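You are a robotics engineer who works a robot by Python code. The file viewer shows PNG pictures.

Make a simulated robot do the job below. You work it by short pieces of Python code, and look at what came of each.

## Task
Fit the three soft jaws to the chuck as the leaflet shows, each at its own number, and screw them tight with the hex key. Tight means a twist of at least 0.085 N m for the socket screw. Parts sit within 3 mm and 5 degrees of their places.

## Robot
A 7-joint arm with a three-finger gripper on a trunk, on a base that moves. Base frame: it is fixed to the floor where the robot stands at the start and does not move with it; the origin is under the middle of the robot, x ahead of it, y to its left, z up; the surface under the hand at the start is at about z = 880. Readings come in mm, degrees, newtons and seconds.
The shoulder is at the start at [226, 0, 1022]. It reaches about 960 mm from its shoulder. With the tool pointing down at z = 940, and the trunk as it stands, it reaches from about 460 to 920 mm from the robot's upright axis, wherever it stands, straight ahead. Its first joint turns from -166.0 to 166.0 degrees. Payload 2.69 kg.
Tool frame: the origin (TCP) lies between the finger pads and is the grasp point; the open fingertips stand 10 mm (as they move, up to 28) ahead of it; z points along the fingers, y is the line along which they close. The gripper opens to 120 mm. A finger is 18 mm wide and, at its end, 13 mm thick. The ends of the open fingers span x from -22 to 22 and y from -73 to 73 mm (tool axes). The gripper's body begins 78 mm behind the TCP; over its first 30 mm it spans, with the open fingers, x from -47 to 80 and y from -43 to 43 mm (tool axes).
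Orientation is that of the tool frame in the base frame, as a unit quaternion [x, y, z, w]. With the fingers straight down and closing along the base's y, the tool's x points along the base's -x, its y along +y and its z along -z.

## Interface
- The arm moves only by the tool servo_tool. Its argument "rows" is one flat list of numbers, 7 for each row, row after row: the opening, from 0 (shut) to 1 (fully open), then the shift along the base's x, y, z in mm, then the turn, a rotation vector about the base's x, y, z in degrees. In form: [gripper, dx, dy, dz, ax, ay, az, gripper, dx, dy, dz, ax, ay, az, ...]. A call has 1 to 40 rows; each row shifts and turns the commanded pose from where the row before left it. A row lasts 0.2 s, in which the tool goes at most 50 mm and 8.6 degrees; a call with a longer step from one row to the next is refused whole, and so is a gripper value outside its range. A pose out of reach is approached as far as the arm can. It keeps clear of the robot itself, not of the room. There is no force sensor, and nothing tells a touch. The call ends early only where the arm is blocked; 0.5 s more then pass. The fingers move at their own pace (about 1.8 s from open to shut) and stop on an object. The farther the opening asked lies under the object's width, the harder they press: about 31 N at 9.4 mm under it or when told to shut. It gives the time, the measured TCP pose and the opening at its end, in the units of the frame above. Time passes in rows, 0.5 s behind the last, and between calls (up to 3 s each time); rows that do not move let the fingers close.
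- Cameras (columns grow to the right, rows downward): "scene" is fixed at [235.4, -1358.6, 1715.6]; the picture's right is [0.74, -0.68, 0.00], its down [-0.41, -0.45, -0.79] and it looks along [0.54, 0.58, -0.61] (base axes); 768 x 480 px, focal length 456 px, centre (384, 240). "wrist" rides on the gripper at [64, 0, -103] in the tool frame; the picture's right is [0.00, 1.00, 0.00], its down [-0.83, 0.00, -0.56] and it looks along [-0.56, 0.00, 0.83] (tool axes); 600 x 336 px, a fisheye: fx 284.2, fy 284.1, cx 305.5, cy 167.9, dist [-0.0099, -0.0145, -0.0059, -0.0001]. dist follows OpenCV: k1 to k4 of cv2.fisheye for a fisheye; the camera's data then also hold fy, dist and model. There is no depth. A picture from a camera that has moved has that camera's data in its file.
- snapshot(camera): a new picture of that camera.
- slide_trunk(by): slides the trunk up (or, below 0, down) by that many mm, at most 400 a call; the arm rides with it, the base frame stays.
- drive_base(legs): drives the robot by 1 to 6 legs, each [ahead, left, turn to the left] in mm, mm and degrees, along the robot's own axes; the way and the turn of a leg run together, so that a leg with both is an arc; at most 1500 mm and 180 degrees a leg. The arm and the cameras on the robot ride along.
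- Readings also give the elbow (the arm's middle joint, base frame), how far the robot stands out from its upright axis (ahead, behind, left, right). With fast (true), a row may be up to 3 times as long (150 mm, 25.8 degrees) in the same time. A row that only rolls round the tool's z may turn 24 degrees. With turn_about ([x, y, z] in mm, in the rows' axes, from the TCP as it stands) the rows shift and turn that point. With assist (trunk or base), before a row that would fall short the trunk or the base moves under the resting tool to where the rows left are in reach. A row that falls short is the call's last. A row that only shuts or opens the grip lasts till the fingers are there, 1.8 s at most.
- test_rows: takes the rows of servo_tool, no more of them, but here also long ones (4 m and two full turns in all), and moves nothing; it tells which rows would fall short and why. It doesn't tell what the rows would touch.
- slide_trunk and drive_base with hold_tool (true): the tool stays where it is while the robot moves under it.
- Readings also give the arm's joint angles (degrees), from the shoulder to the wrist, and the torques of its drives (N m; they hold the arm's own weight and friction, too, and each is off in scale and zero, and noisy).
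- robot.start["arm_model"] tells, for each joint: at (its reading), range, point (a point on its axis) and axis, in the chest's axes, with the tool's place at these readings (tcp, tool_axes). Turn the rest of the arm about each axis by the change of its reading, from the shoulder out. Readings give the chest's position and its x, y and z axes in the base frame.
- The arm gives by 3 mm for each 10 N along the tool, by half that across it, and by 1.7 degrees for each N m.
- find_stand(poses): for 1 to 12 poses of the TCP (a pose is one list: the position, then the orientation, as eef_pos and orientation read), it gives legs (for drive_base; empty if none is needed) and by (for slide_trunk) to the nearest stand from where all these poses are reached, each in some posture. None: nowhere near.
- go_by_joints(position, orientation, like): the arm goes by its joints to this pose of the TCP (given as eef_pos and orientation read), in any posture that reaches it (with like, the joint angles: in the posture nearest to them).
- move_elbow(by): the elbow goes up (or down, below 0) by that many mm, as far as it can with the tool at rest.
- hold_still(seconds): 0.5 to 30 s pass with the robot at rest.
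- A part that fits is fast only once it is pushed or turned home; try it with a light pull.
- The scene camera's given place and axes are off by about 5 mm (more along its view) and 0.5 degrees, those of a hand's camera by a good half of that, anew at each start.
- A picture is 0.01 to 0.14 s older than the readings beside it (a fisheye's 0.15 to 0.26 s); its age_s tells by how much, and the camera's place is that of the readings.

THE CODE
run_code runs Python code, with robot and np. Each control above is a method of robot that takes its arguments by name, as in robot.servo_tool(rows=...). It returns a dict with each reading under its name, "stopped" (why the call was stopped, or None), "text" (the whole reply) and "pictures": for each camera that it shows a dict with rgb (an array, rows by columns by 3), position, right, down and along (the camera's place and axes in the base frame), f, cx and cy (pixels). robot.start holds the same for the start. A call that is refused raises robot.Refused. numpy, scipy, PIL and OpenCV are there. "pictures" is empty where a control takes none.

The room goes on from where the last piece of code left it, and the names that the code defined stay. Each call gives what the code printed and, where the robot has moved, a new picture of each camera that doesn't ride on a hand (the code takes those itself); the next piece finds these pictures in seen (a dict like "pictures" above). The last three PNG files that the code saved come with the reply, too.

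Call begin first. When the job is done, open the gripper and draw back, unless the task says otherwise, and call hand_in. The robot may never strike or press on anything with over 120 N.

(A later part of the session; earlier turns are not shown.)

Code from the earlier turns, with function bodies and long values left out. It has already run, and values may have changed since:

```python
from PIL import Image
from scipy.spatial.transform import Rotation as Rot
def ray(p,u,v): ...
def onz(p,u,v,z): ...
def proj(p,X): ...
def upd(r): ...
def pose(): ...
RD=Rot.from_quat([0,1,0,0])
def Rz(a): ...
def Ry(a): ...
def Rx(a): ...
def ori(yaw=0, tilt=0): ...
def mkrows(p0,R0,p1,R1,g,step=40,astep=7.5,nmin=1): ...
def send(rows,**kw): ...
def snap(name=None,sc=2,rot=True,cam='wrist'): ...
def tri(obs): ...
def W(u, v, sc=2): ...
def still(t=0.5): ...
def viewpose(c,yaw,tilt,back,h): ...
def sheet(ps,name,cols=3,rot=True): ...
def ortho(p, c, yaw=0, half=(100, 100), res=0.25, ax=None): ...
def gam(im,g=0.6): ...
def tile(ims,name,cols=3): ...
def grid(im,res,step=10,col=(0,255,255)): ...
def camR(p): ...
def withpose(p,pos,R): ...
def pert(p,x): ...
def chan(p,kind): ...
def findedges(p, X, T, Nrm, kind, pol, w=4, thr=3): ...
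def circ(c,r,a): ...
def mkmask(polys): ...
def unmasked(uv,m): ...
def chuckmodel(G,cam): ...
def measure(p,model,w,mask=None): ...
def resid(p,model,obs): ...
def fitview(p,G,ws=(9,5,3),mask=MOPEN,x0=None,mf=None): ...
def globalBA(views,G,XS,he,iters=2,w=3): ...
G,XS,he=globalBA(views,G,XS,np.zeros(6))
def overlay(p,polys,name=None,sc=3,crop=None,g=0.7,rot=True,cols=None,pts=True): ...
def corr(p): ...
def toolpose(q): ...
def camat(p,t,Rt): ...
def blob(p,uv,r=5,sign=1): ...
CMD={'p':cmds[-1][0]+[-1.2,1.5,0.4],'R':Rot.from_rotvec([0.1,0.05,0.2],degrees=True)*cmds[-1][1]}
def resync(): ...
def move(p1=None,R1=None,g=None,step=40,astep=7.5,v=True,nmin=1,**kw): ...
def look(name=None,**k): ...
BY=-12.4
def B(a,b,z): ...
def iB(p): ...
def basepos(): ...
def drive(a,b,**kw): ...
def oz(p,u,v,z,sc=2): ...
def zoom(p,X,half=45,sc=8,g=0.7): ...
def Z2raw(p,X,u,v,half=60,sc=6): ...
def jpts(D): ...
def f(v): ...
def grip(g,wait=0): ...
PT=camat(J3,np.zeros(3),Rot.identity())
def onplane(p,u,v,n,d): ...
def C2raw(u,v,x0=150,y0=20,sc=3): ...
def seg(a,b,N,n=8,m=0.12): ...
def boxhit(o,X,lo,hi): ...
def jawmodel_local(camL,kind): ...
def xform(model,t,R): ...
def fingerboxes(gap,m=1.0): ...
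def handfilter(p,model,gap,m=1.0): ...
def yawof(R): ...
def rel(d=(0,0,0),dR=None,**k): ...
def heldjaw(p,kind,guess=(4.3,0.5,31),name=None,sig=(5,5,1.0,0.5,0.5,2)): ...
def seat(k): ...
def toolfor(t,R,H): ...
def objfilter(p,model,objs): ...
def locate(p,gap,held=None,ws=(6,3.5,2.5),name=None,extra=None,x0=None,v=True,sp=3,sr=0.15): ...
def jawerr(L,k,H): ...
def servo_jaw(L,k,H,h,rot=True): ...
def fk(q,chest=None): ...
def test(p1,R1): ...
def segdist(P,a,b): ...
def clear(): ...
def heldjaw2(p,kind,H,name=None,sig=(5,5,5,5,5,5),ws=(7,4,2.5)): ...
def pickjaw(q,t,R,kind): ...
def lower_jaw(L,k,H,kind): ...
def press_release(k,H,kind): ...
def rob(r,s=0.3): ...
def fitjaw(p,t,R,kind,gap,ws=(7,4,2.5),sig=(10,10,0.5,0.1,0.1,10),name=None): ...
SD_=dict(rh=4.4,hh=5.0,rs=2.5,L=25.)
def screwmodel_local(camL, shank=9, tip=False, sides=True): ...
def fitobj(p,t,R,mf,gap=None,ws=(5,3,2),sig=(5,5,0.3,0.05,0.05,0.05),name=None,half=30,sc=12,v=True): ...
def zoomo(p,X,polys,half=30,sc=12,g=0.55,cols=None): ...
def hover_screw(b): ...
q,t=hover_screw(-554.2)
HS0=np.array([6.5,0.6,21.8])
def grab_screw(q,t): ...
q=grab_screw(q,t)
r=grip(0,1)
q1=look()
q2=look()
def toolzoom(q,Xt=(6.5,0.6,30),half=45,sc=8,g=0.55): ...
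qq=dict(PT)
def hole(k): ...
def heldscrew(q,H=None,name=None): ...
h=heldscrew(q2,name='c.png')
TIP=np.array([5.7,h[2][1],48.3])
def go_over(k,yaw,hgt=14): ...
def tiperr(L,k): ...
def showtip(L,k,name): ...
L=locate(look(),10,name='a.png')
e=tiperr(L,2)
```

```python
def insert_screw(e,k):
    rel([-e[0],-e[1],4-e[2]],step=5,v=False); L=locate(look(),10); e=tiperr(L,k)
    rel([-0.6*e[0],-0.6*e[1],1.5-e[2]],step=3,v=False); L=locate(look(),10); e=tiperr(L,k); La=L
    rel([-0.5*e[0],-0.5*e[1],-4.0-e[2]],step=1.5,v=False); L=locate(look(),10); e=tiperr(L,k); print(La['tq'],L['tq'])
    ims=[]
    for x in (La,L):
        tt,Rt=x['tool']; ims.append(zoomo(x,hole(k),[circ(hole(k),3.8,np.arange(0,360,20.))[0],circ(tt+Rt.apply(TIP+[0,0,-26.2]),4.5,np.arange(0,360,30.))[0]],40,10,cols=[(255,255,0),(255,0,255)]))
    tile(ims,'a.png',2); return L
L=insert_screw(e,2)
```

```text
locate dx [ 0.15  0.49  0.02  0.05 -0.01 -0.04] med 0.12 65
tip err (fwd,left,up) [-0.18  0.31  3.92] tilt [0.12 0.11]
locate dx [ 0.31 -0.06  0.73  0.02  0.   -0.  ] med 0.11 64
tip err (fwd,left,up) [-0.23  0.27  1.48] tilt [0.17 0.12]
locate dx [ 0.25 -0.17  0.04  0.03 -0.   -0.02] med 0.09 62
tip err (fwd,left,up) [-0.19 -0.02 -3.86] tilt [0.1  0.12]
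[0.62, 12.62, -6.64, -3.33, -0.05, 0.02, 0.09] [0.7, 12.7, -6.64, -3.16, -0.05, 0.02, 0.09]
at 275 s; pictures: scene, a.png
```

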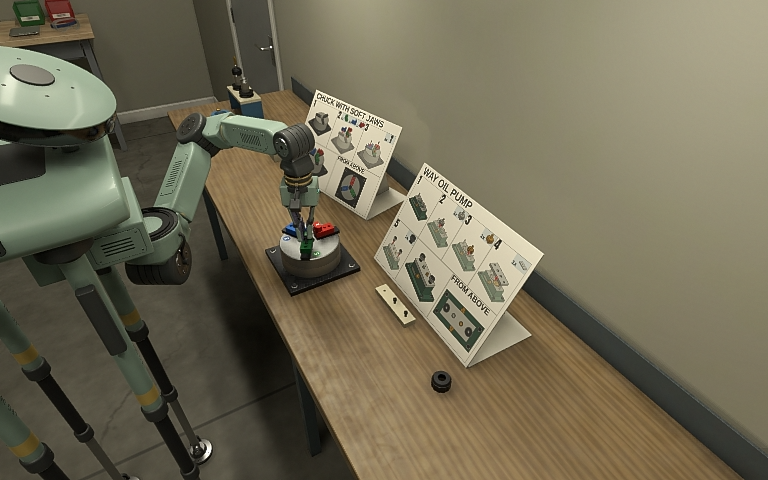

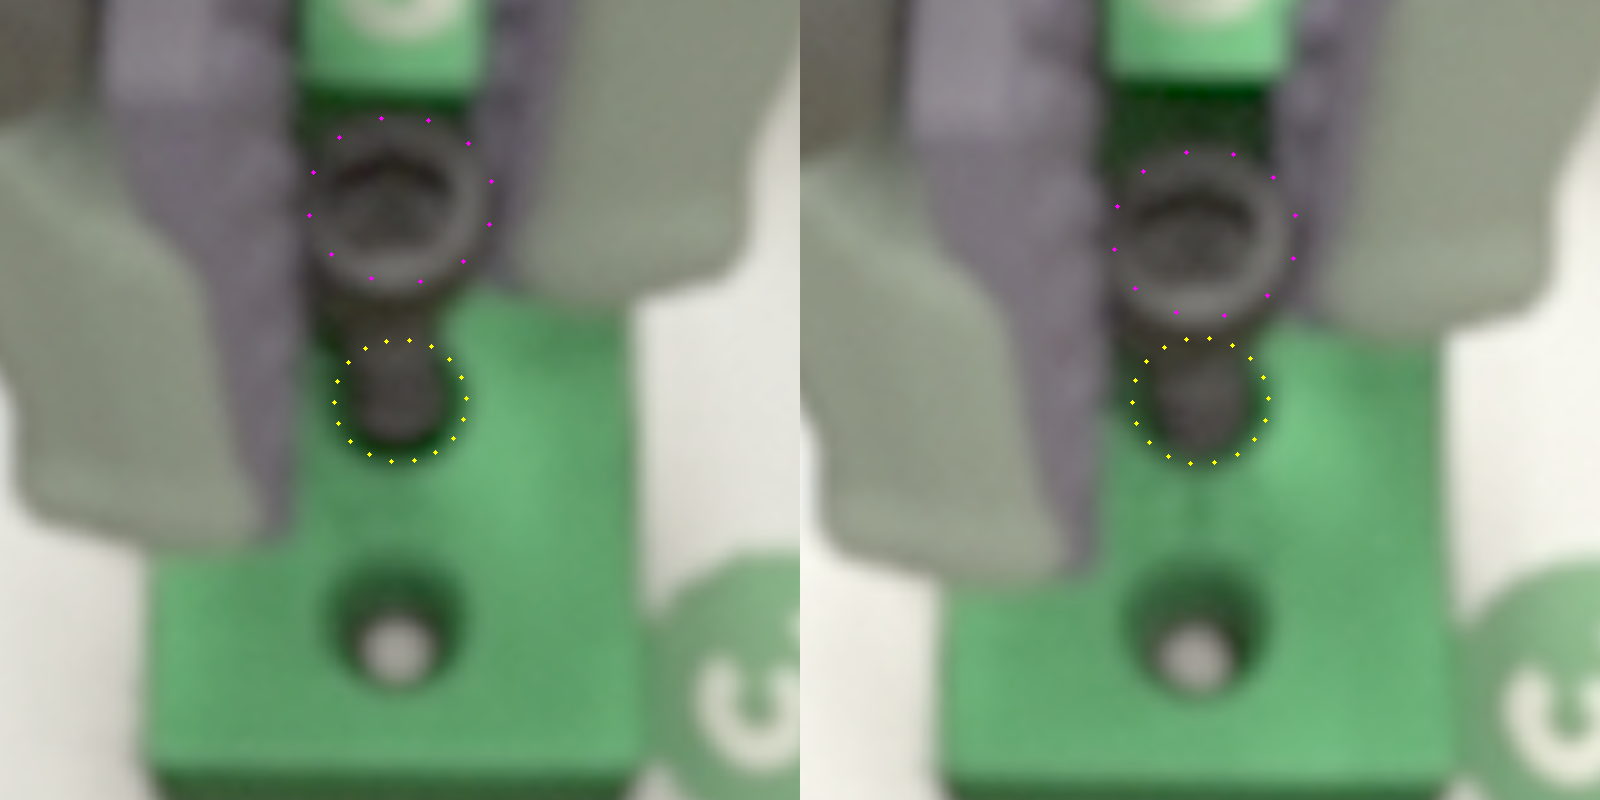

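```python
rel([0,0,-0.9],v=False); grip(15/120); La=locate(look(),15)
rel([0,0,15],step=5,v=False); grip(60/120); Lb=locate(look(),60)
tile([zoom(x,hole(2),40,10,0.55) for x in (La,Lb)],'a.png',2)
```

```text
locate dx [-0.22 -0.3   0.01  0.03 -0.   -0.02] med 0.09 65
locate dx [ 0.01  0.11  0.34  0.06  0.03 -0.05] med 0.08 92
at 279 s; pictures: scene, a.png
```

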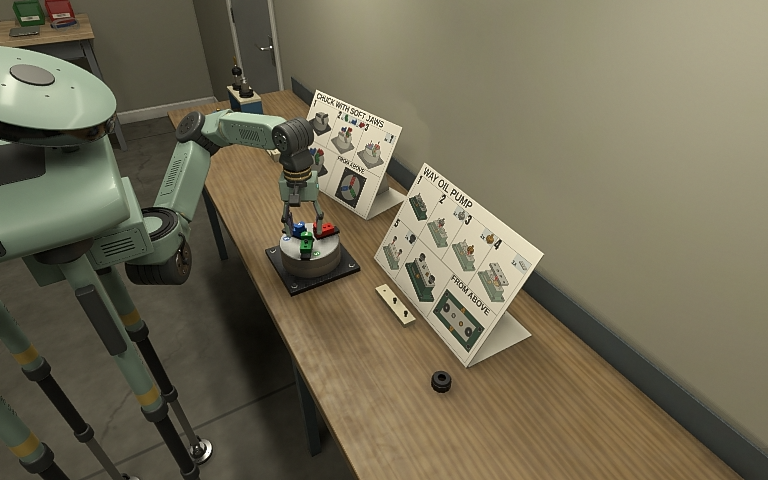

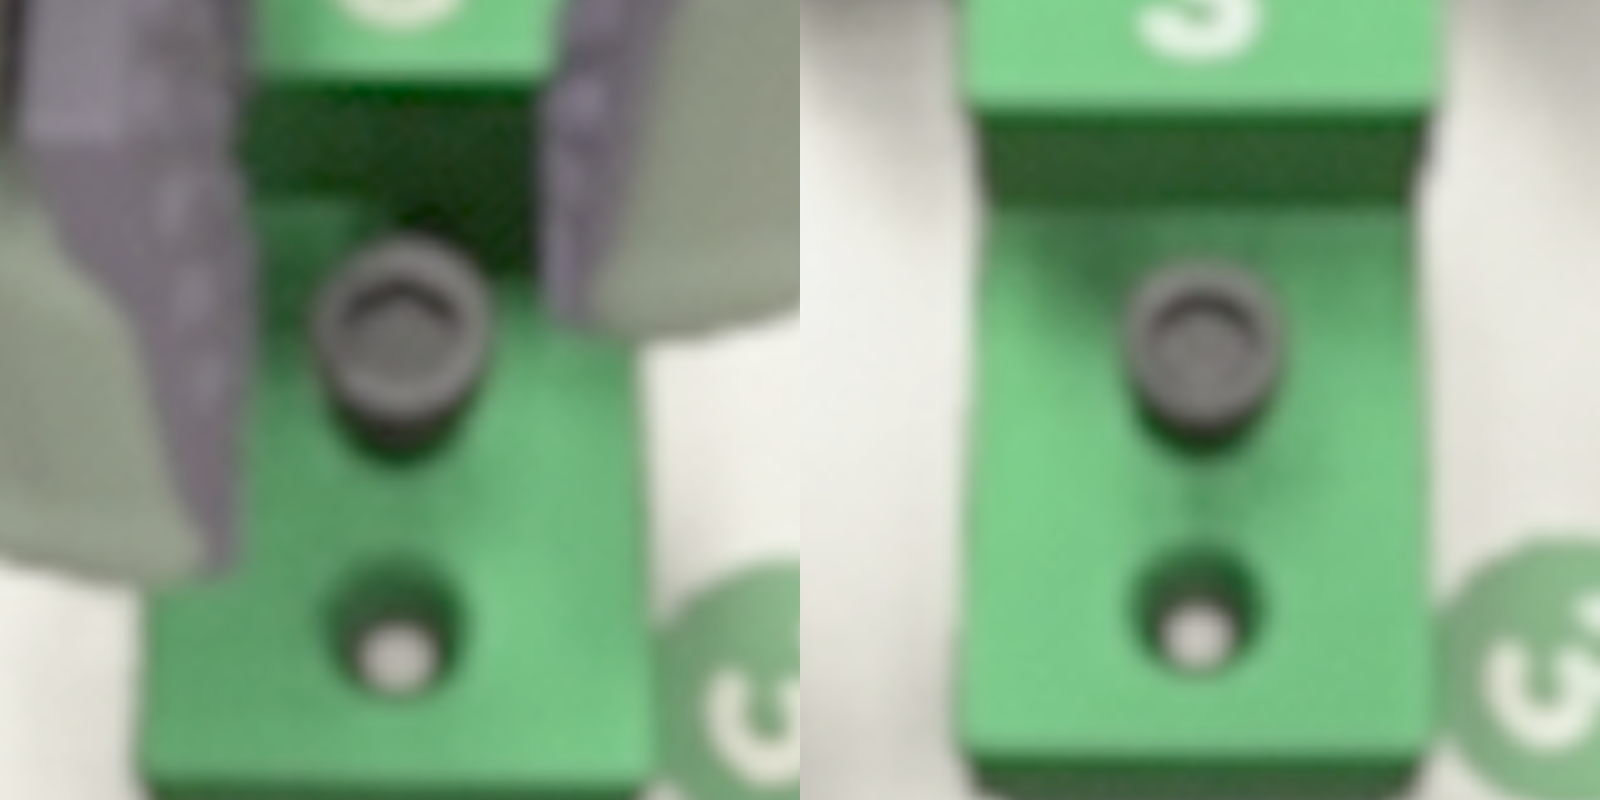

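```python
def fetch_screw(b):
    global TIP
    move([CMD['p'][0],CMD['p'][1],1075],g=30/120,v=False); s=B(954,b,1075); move(B(900,b,1060),ori(BY),v=False)
    q,t=hover_screw(b); q=grab_screw(q,t)
    r=grip(0,1); print('gap',r['finger_gap'])
    rel([0,0,25],step=5,v=False); q2=look()
    h=heldscrew(q2,name='c.png'); TIP=h[2].copy()
    rel([0,0,70],v=False); return h
h=fetch_screw(-604.3)
go_over(1,-45)
L=locate(look(),10,name='a.png'); e=tiperr(L,1); showtip(L,1,'b.png')
```

```text
at [ 803.4 -796.4  950.1] err [ 0.74 -1.19  0.4 ] aerr [ 0.23 -0.02 -0.12] gap 30.3 q [-13.2, 104.4, 81.0, 86.3, 76.1, 99.7, 105.8] t 283.3
fit dx [0.11 0.54 0.02 0.   0.   0.  ] med 0.07 mean -0.05 25
[ 948.19 -603.75  909.72]
fit dx [ 0.02  0.76  0.01 -0.   -0.   -0.  ] med 0.07 mean -0.01 25
rel [ 5.4   0.74 21.49]
fit dx [-0.21 -0.32  0.04  0.    0.    0.  ] med 0.06 mean -0.12 25
rel [ 6.8   0.38 21.42]
gap 9.9
fit dx [-0.77  0.27 -0.01 -1.18 -0.22 -0.  ] med 0.34 mean -0.24 36
head [ 6.51  0.9  22.11] tip [ 6.29  0.39 48.3 ]
at [ 733.9 -476.6 1075.6] err [-0.21  0.2   0.6 ] aerr [-0.04 -0.11  0.18] gap 9.9 q [-66.2, 110.0, 54.0, 115.4, 54.4, 110.6, 150.9] t 293.9
at [ 733.9 -476.1 1046.4] err [-0.21  0.7   1.29] aerr [0.   0.   0.18] gap 9.9 q [-66.6, 107.4, 56.2, 119.1, 56.8, 108.6, 150.0] t 294.7
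locate dx [-0.11 -0.22  0.01 -0.01  0.02 -0.06] med 0.06 73
tip err (fwd,left,up) [-1.07 -0.56 14.36] tilt [-0.   -0.02]
at 295 s; pictures: scene, c.png, a.png, b.png
```

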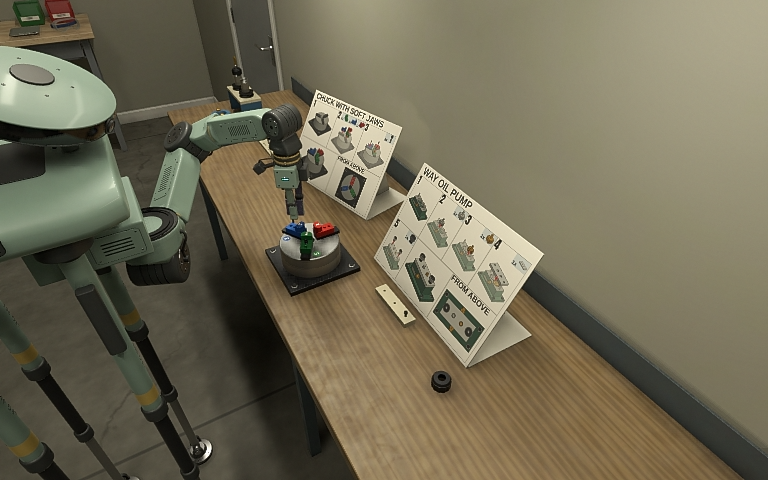

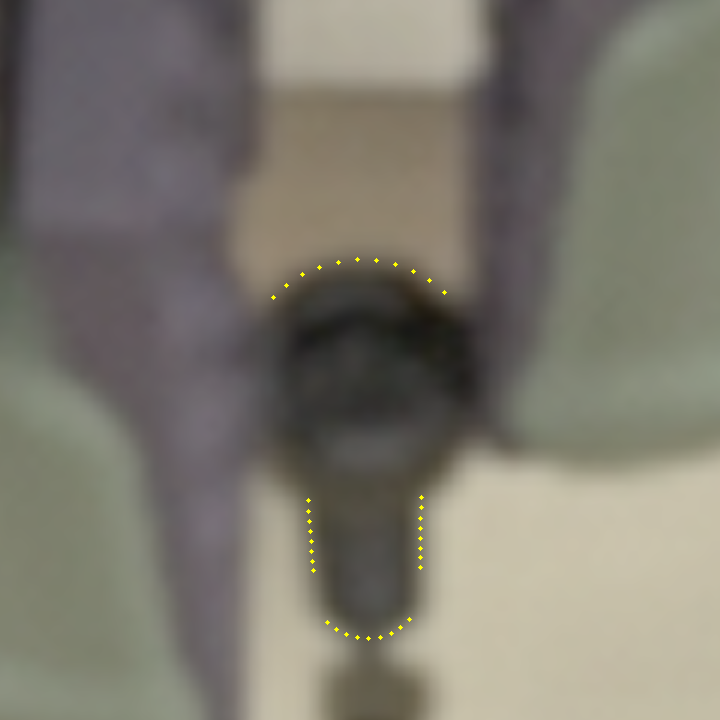

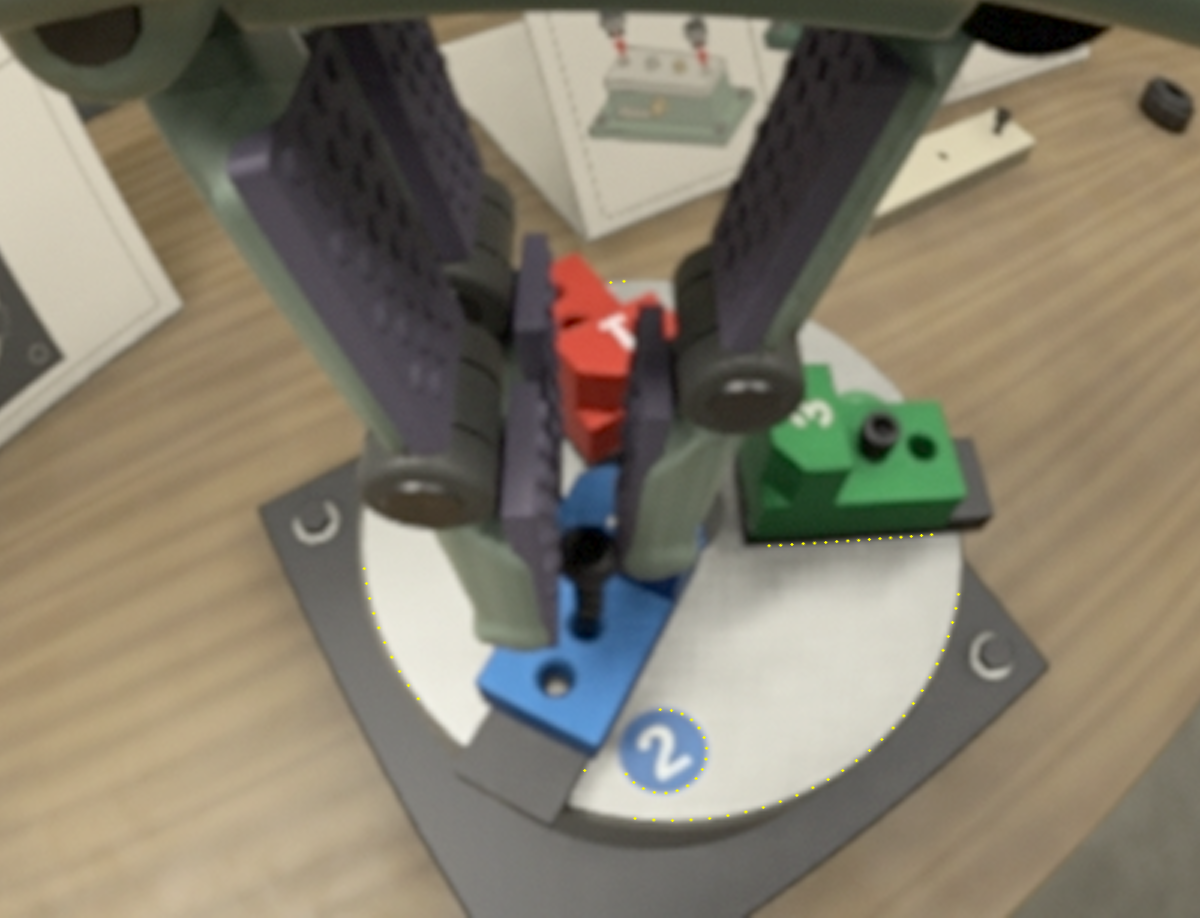

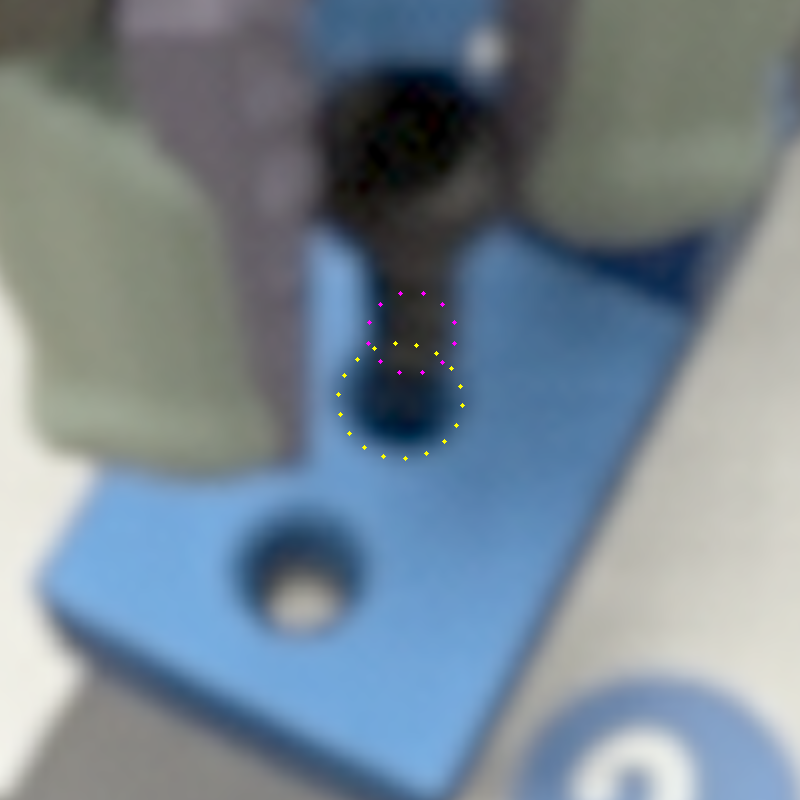

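```python
L=insert_screw(e,1)
```

```text
locate dx [-0.13  0.12 -0.42 -0.01  0.01 -0.07] med 0.06 70
tip err (fwd,left,up) [-0.11  0.08  3.97] tilt [-0.04 -0.03]
locate dx [-0.11  0.45 -0.77 -0.01  0.02 -0.08] med 0.08 69
tip err (fwd,left,up) [-0.11  0.07  1.97] tilt [-0.03 -0.02]
locate dx [-0.55  0.57 -0.2   0.    0.01 -0.11] med 0.06 69
tip err (fwd,left,up) [-0.02  0.2  -3.99] tilt [ 0.05 -0.06]
[0.64, 13.82, -6.74, -2.65, -0.04, 0.01, 0.1] [0.69, 14.11, -6.36, -2.27, -0.09, 0.05, 0.1]
at 299 s; pictures: scene, a.png
```

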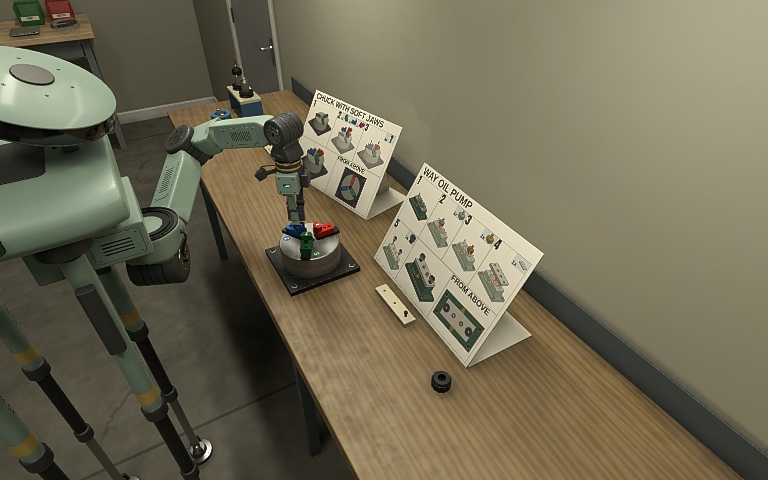

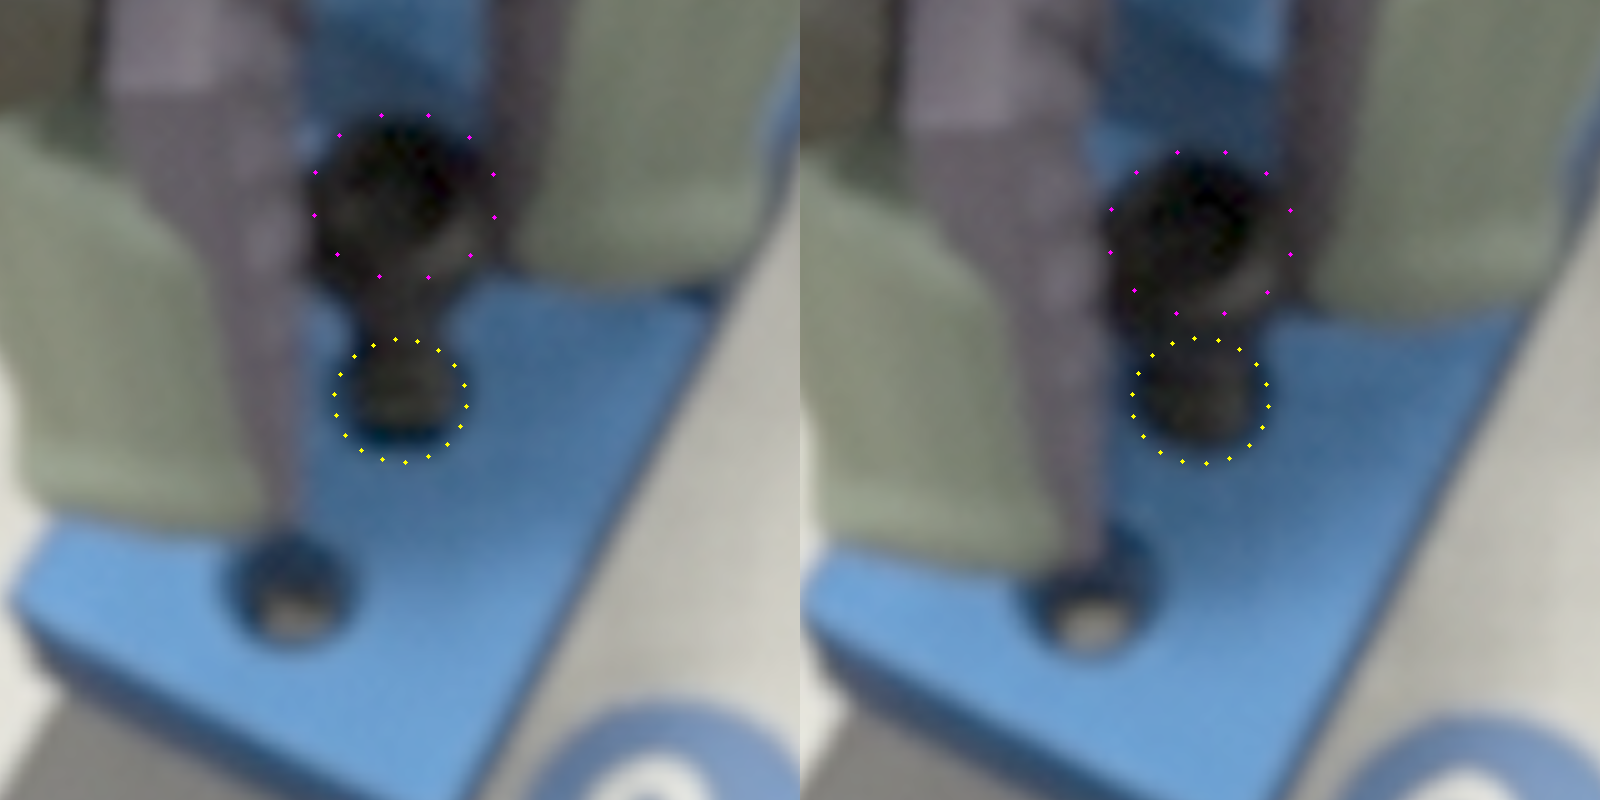

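```python
def release_screw(k):
    rel([0,0,-0.8],v=False); grip(15/120); La=locate(look(),15)
    rel([0,0,15],step=5,v=False); grip(60/120); Lb=locate(look(),60)
    tile([zoom(x,hole(k),40,10,0.55) for x in (La,Lb)],'d.png',2); return La,Lb
RS1=release_screw(1)
```

```text
locate dx [-0.47  0.54 -0.15 -0.    0.01 -0.11] med 0.06 70
locate dx [-0.7  -0.8   0.32 -0.    0.02 -0.03] med 0.13 101
at 303 s; pictures: scene, d.png
```

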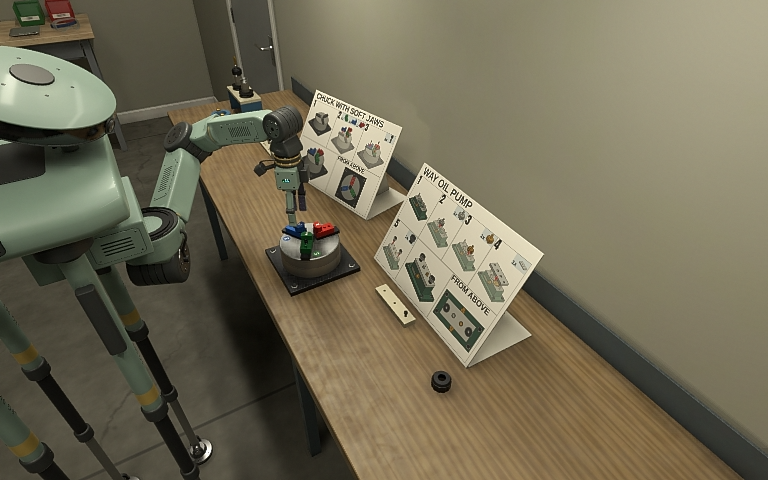

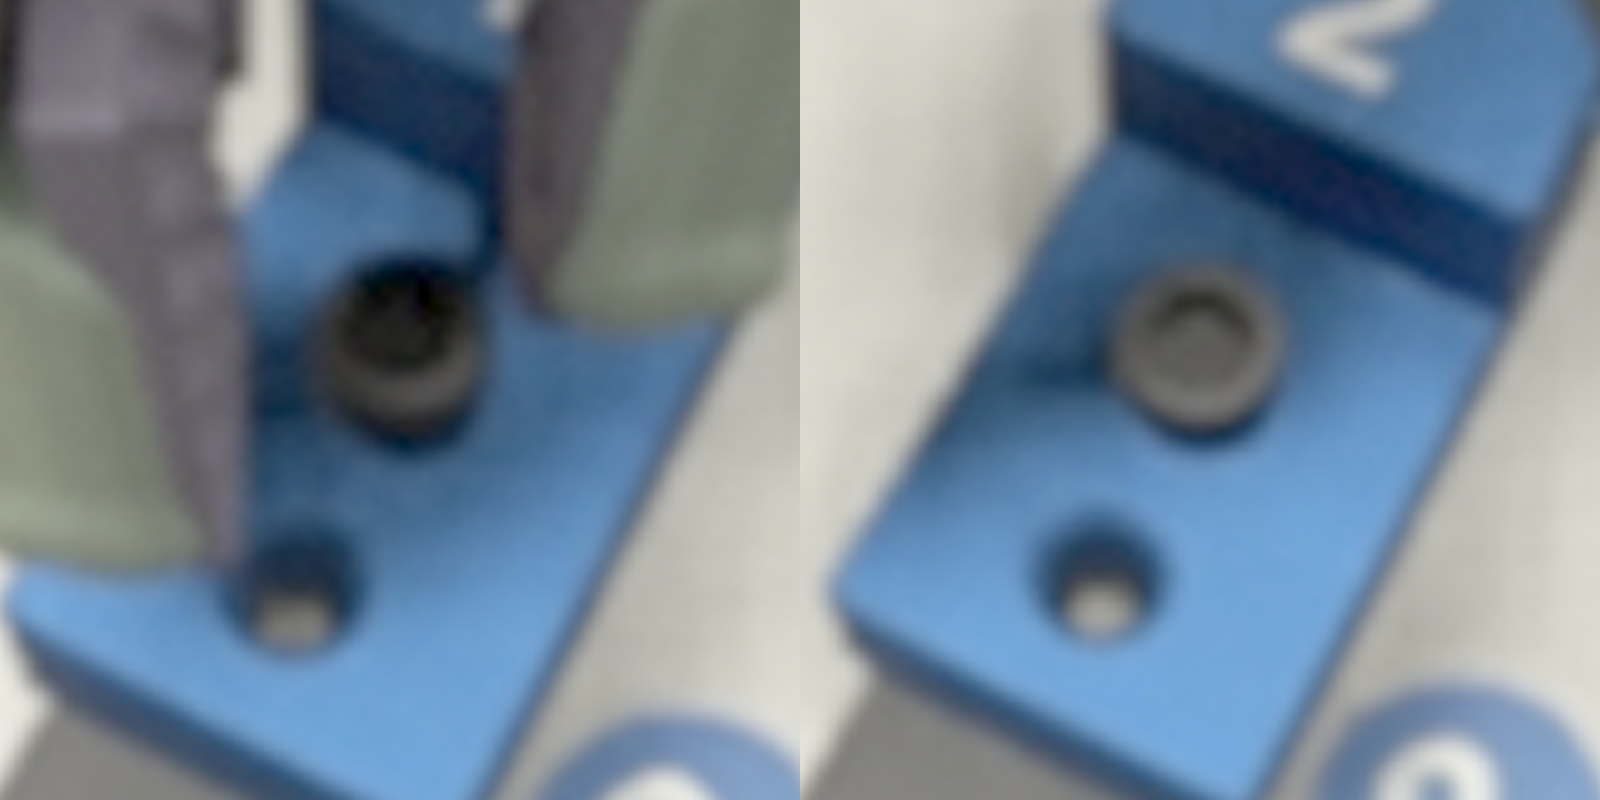

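```python
h=fetch_screw(-654.3)
go_over(0,140)
L=locate(look(),10,name='a.png'); e=tiperr(L,0); showtip(L,0,'b.png')
```

```text
at [ 792.9 -843.7  949.9] err [0.97 0.34 0.2 ] aerr [ 0.1  -0.13 -0.23] gap 30.1 q [-5.9, 109.4, 88.4, 79.7, 71.2, 95.1, 106.4] t 307.7
fit dx [ 0.81 -0.1   0.02 -0.    0.   -0.  ] med 0.06 mean -0.06 25
[ 949.01 -654.22  909.72]
fit dx [-0.95  0.56  0.    0.   -0.    0.  ] med 0.05 mean -0.01 25
rel [ 7.24  0.75 20.7 ]
fit dx [-0.75  0.83  0.02 -0.    0.   -0.  ] med 0.07 mean -0.07 25
rel [ 6.12  0.26 21.26]
gap 10.1
fit dx [-0.06  0.06  0.02 -1.72 -0.23 -0.  ] med 0.26 mean -0.28 36
head [ 5.77  0.84 22.08] tip [ 5.49  0.1  48.26]
at [ 786.2 -519.7 1075.9] err [1.26 2.79 0.9 ] aerr [0.16 0.43 0.12] gap 10.1 q [-59.3, 117.9, 64.6, 105.2, 55.0, 104.4, -28.5] t 320.8
at [ 786.3 -521.  1044.3] err [ 1.36  1.49 -0.77] aerr [-0.11  0.04  0.23] gap 10.1 q [-60.1, 115.8, 66.5, 109.1, 57.2, 101.3, -29.5] t 321.5
locate dx [0.29 1.03 0.87 0.   0.01 0.03] med 0.09 78
tip err (fwd,left,up) [ 0.43 -3.36 14.64] tilt [-0.13 -0.14]
at 322 s; pictures: scene, c.png, a.png, b.png
```

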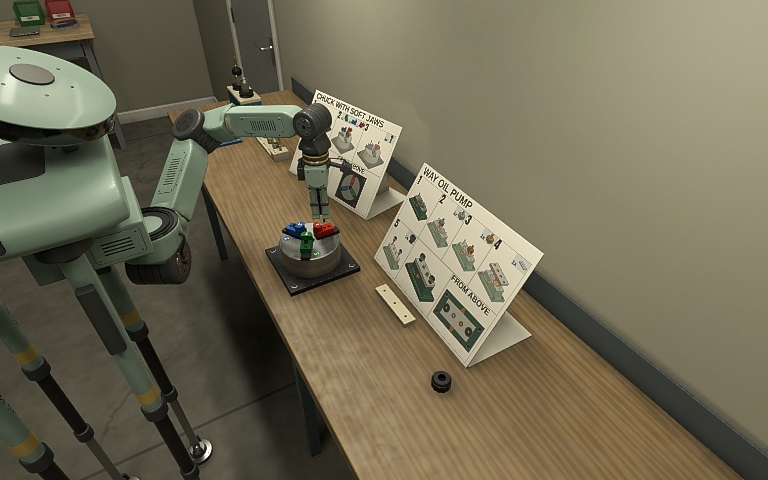

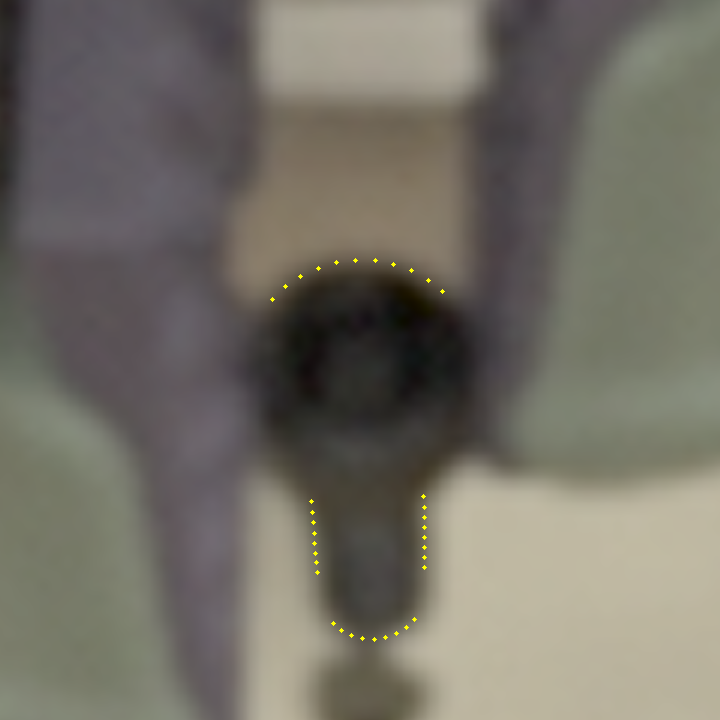

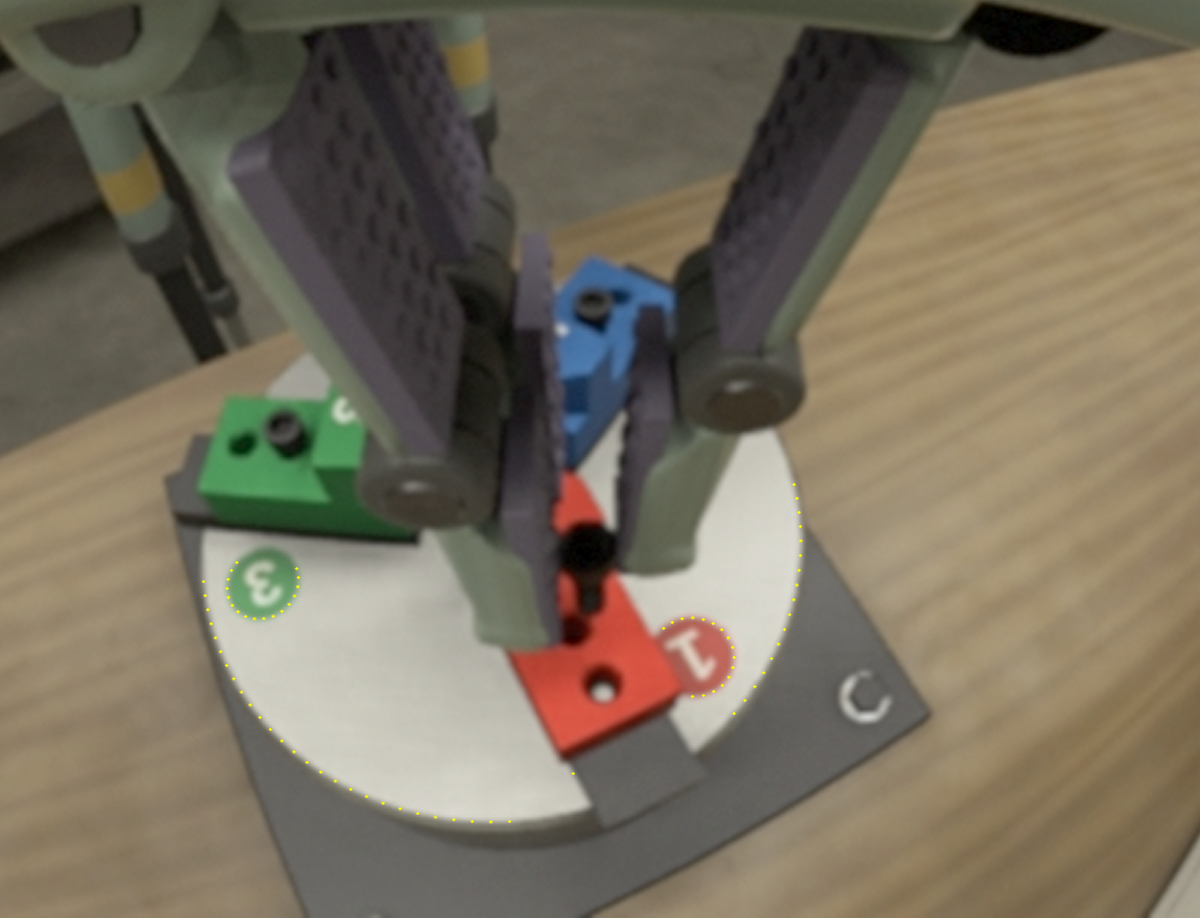

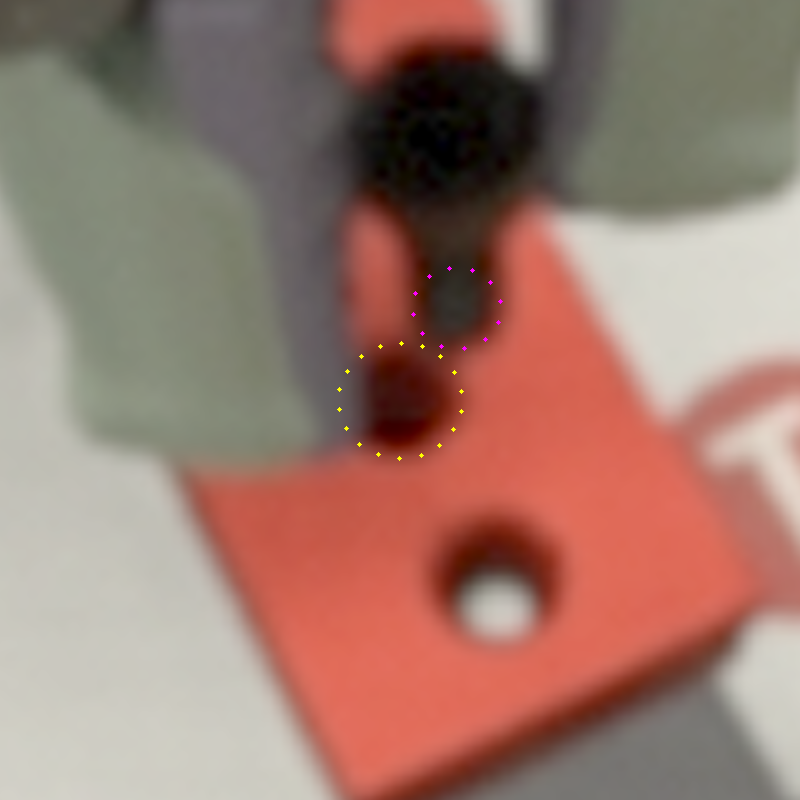

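```python
rel([-e[0],-e[1],-5],v=False); L=locate(look(),10); e=tiperr(L,0)
L=insert_screw(e,0)
```

```text
locate dx [ 0.48  1.4  -0.07  0.01 -0.    0.04] med 0.09 73
tip err (fwd,left,up) [0.11 0.31 9.15] tilt [-0.08 -0.17]
locate dx [ 0.72  1.85 -0.09  0.01 -0.01  0.03] med 0.1 72
tip err (fwd,left,up) [0.12 0.34 4.35] tilt [-0.14 -0.14]
locate dx [-0.22  2.12 -0.78  0.02 -0.    0.03] med 0.09 69
tip err (fwd,left,up) [ 0.12 -0.76  1.14] tilt [-0.14 -0.16]
locate dx [ 0.48  1.63 -0.21  0.02 -0.01  0.02] med 0.07 63
tip err (fwd,left,up) [ 0.2  -0.24 -3.79] tilt [-0.13 -0.16]
[0.66, 14.31, -7.37, -3.04, -0.06, -0.03, 0.1] [0.68, 14.36, -7.61, -2.8, -0.05, 0.0, 0.11]
at 327 s; pictures: scene, a.png
```

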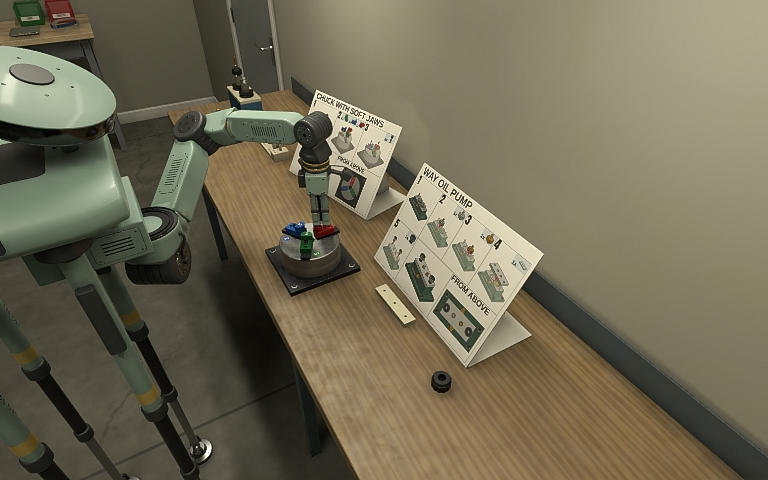

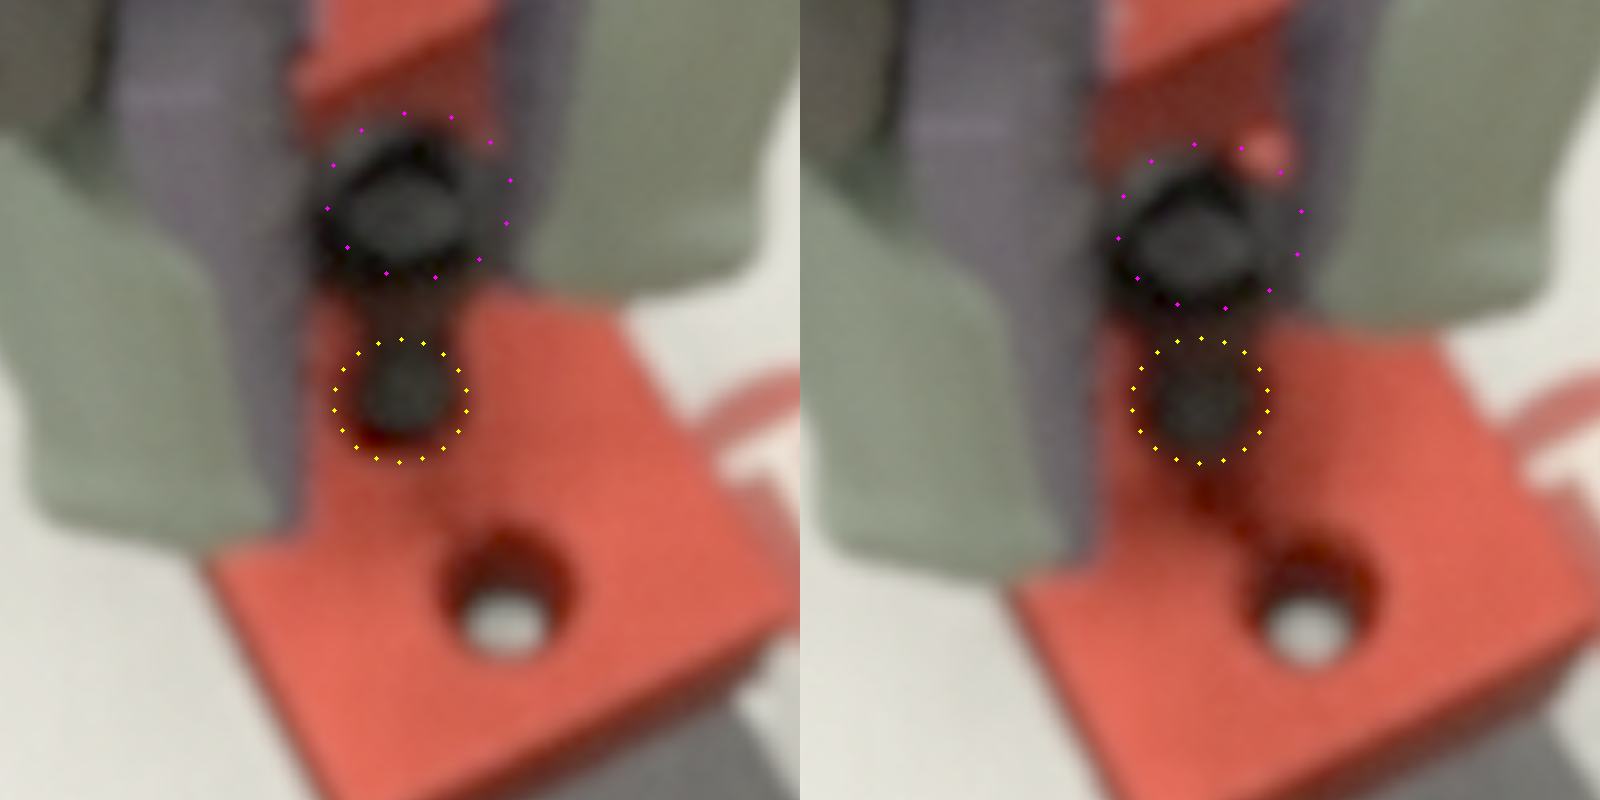

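```python
RS0=release_screw(0)
grip(1.0)
c0=np.array([G['cx'],G['cy'],G['z']])
SVW=[]
for yaw,tilt,back,h in [(107.6,0,5,62),(107.6,25,25,68),(47.6,0,25,62),(-12.4,0,5,62),(-12.4,25,25,68)]:
    p,R=viewpose(c0,yaw,tilt,back,h+8); move(p,R,v=False); SVW.append(locate(look(),120))
sheet(SVW,'a.png',2)
tile([zoom(x,hole(k)+[0,0,4],22,9,0.55) for k in range(3) for x in SVW],'b.png',5)
```

```text
locate dx [ 0.46  1.62 -0.1   0.02 -0.02  0.02] med 0.09 65
locate dx [ 0.46  1.36  0.38  0.03 -0.01  0.02] med 0.12 85
locate dx [ 0.7   0.58  0.95 -0.    0.08  0.01] med 0.13 117
locate dx [-0.29  0.73  0.61 -0.04 -0.16 -0.01] med 0.11 101
locate dx [ 0.47 -0.72  0.47  0.04  0.08 -0.01] med 0.1 126
locate dx [-0.72  0.06  0.48 -0.02  0.23 -0.13] med 0.09 116
locate dx [-0.55  0.45  0.93 -0.08  0.06 -0.08] med 0.13 116
at 343 s; pictures: scene, d.png, a.png, b.png
```

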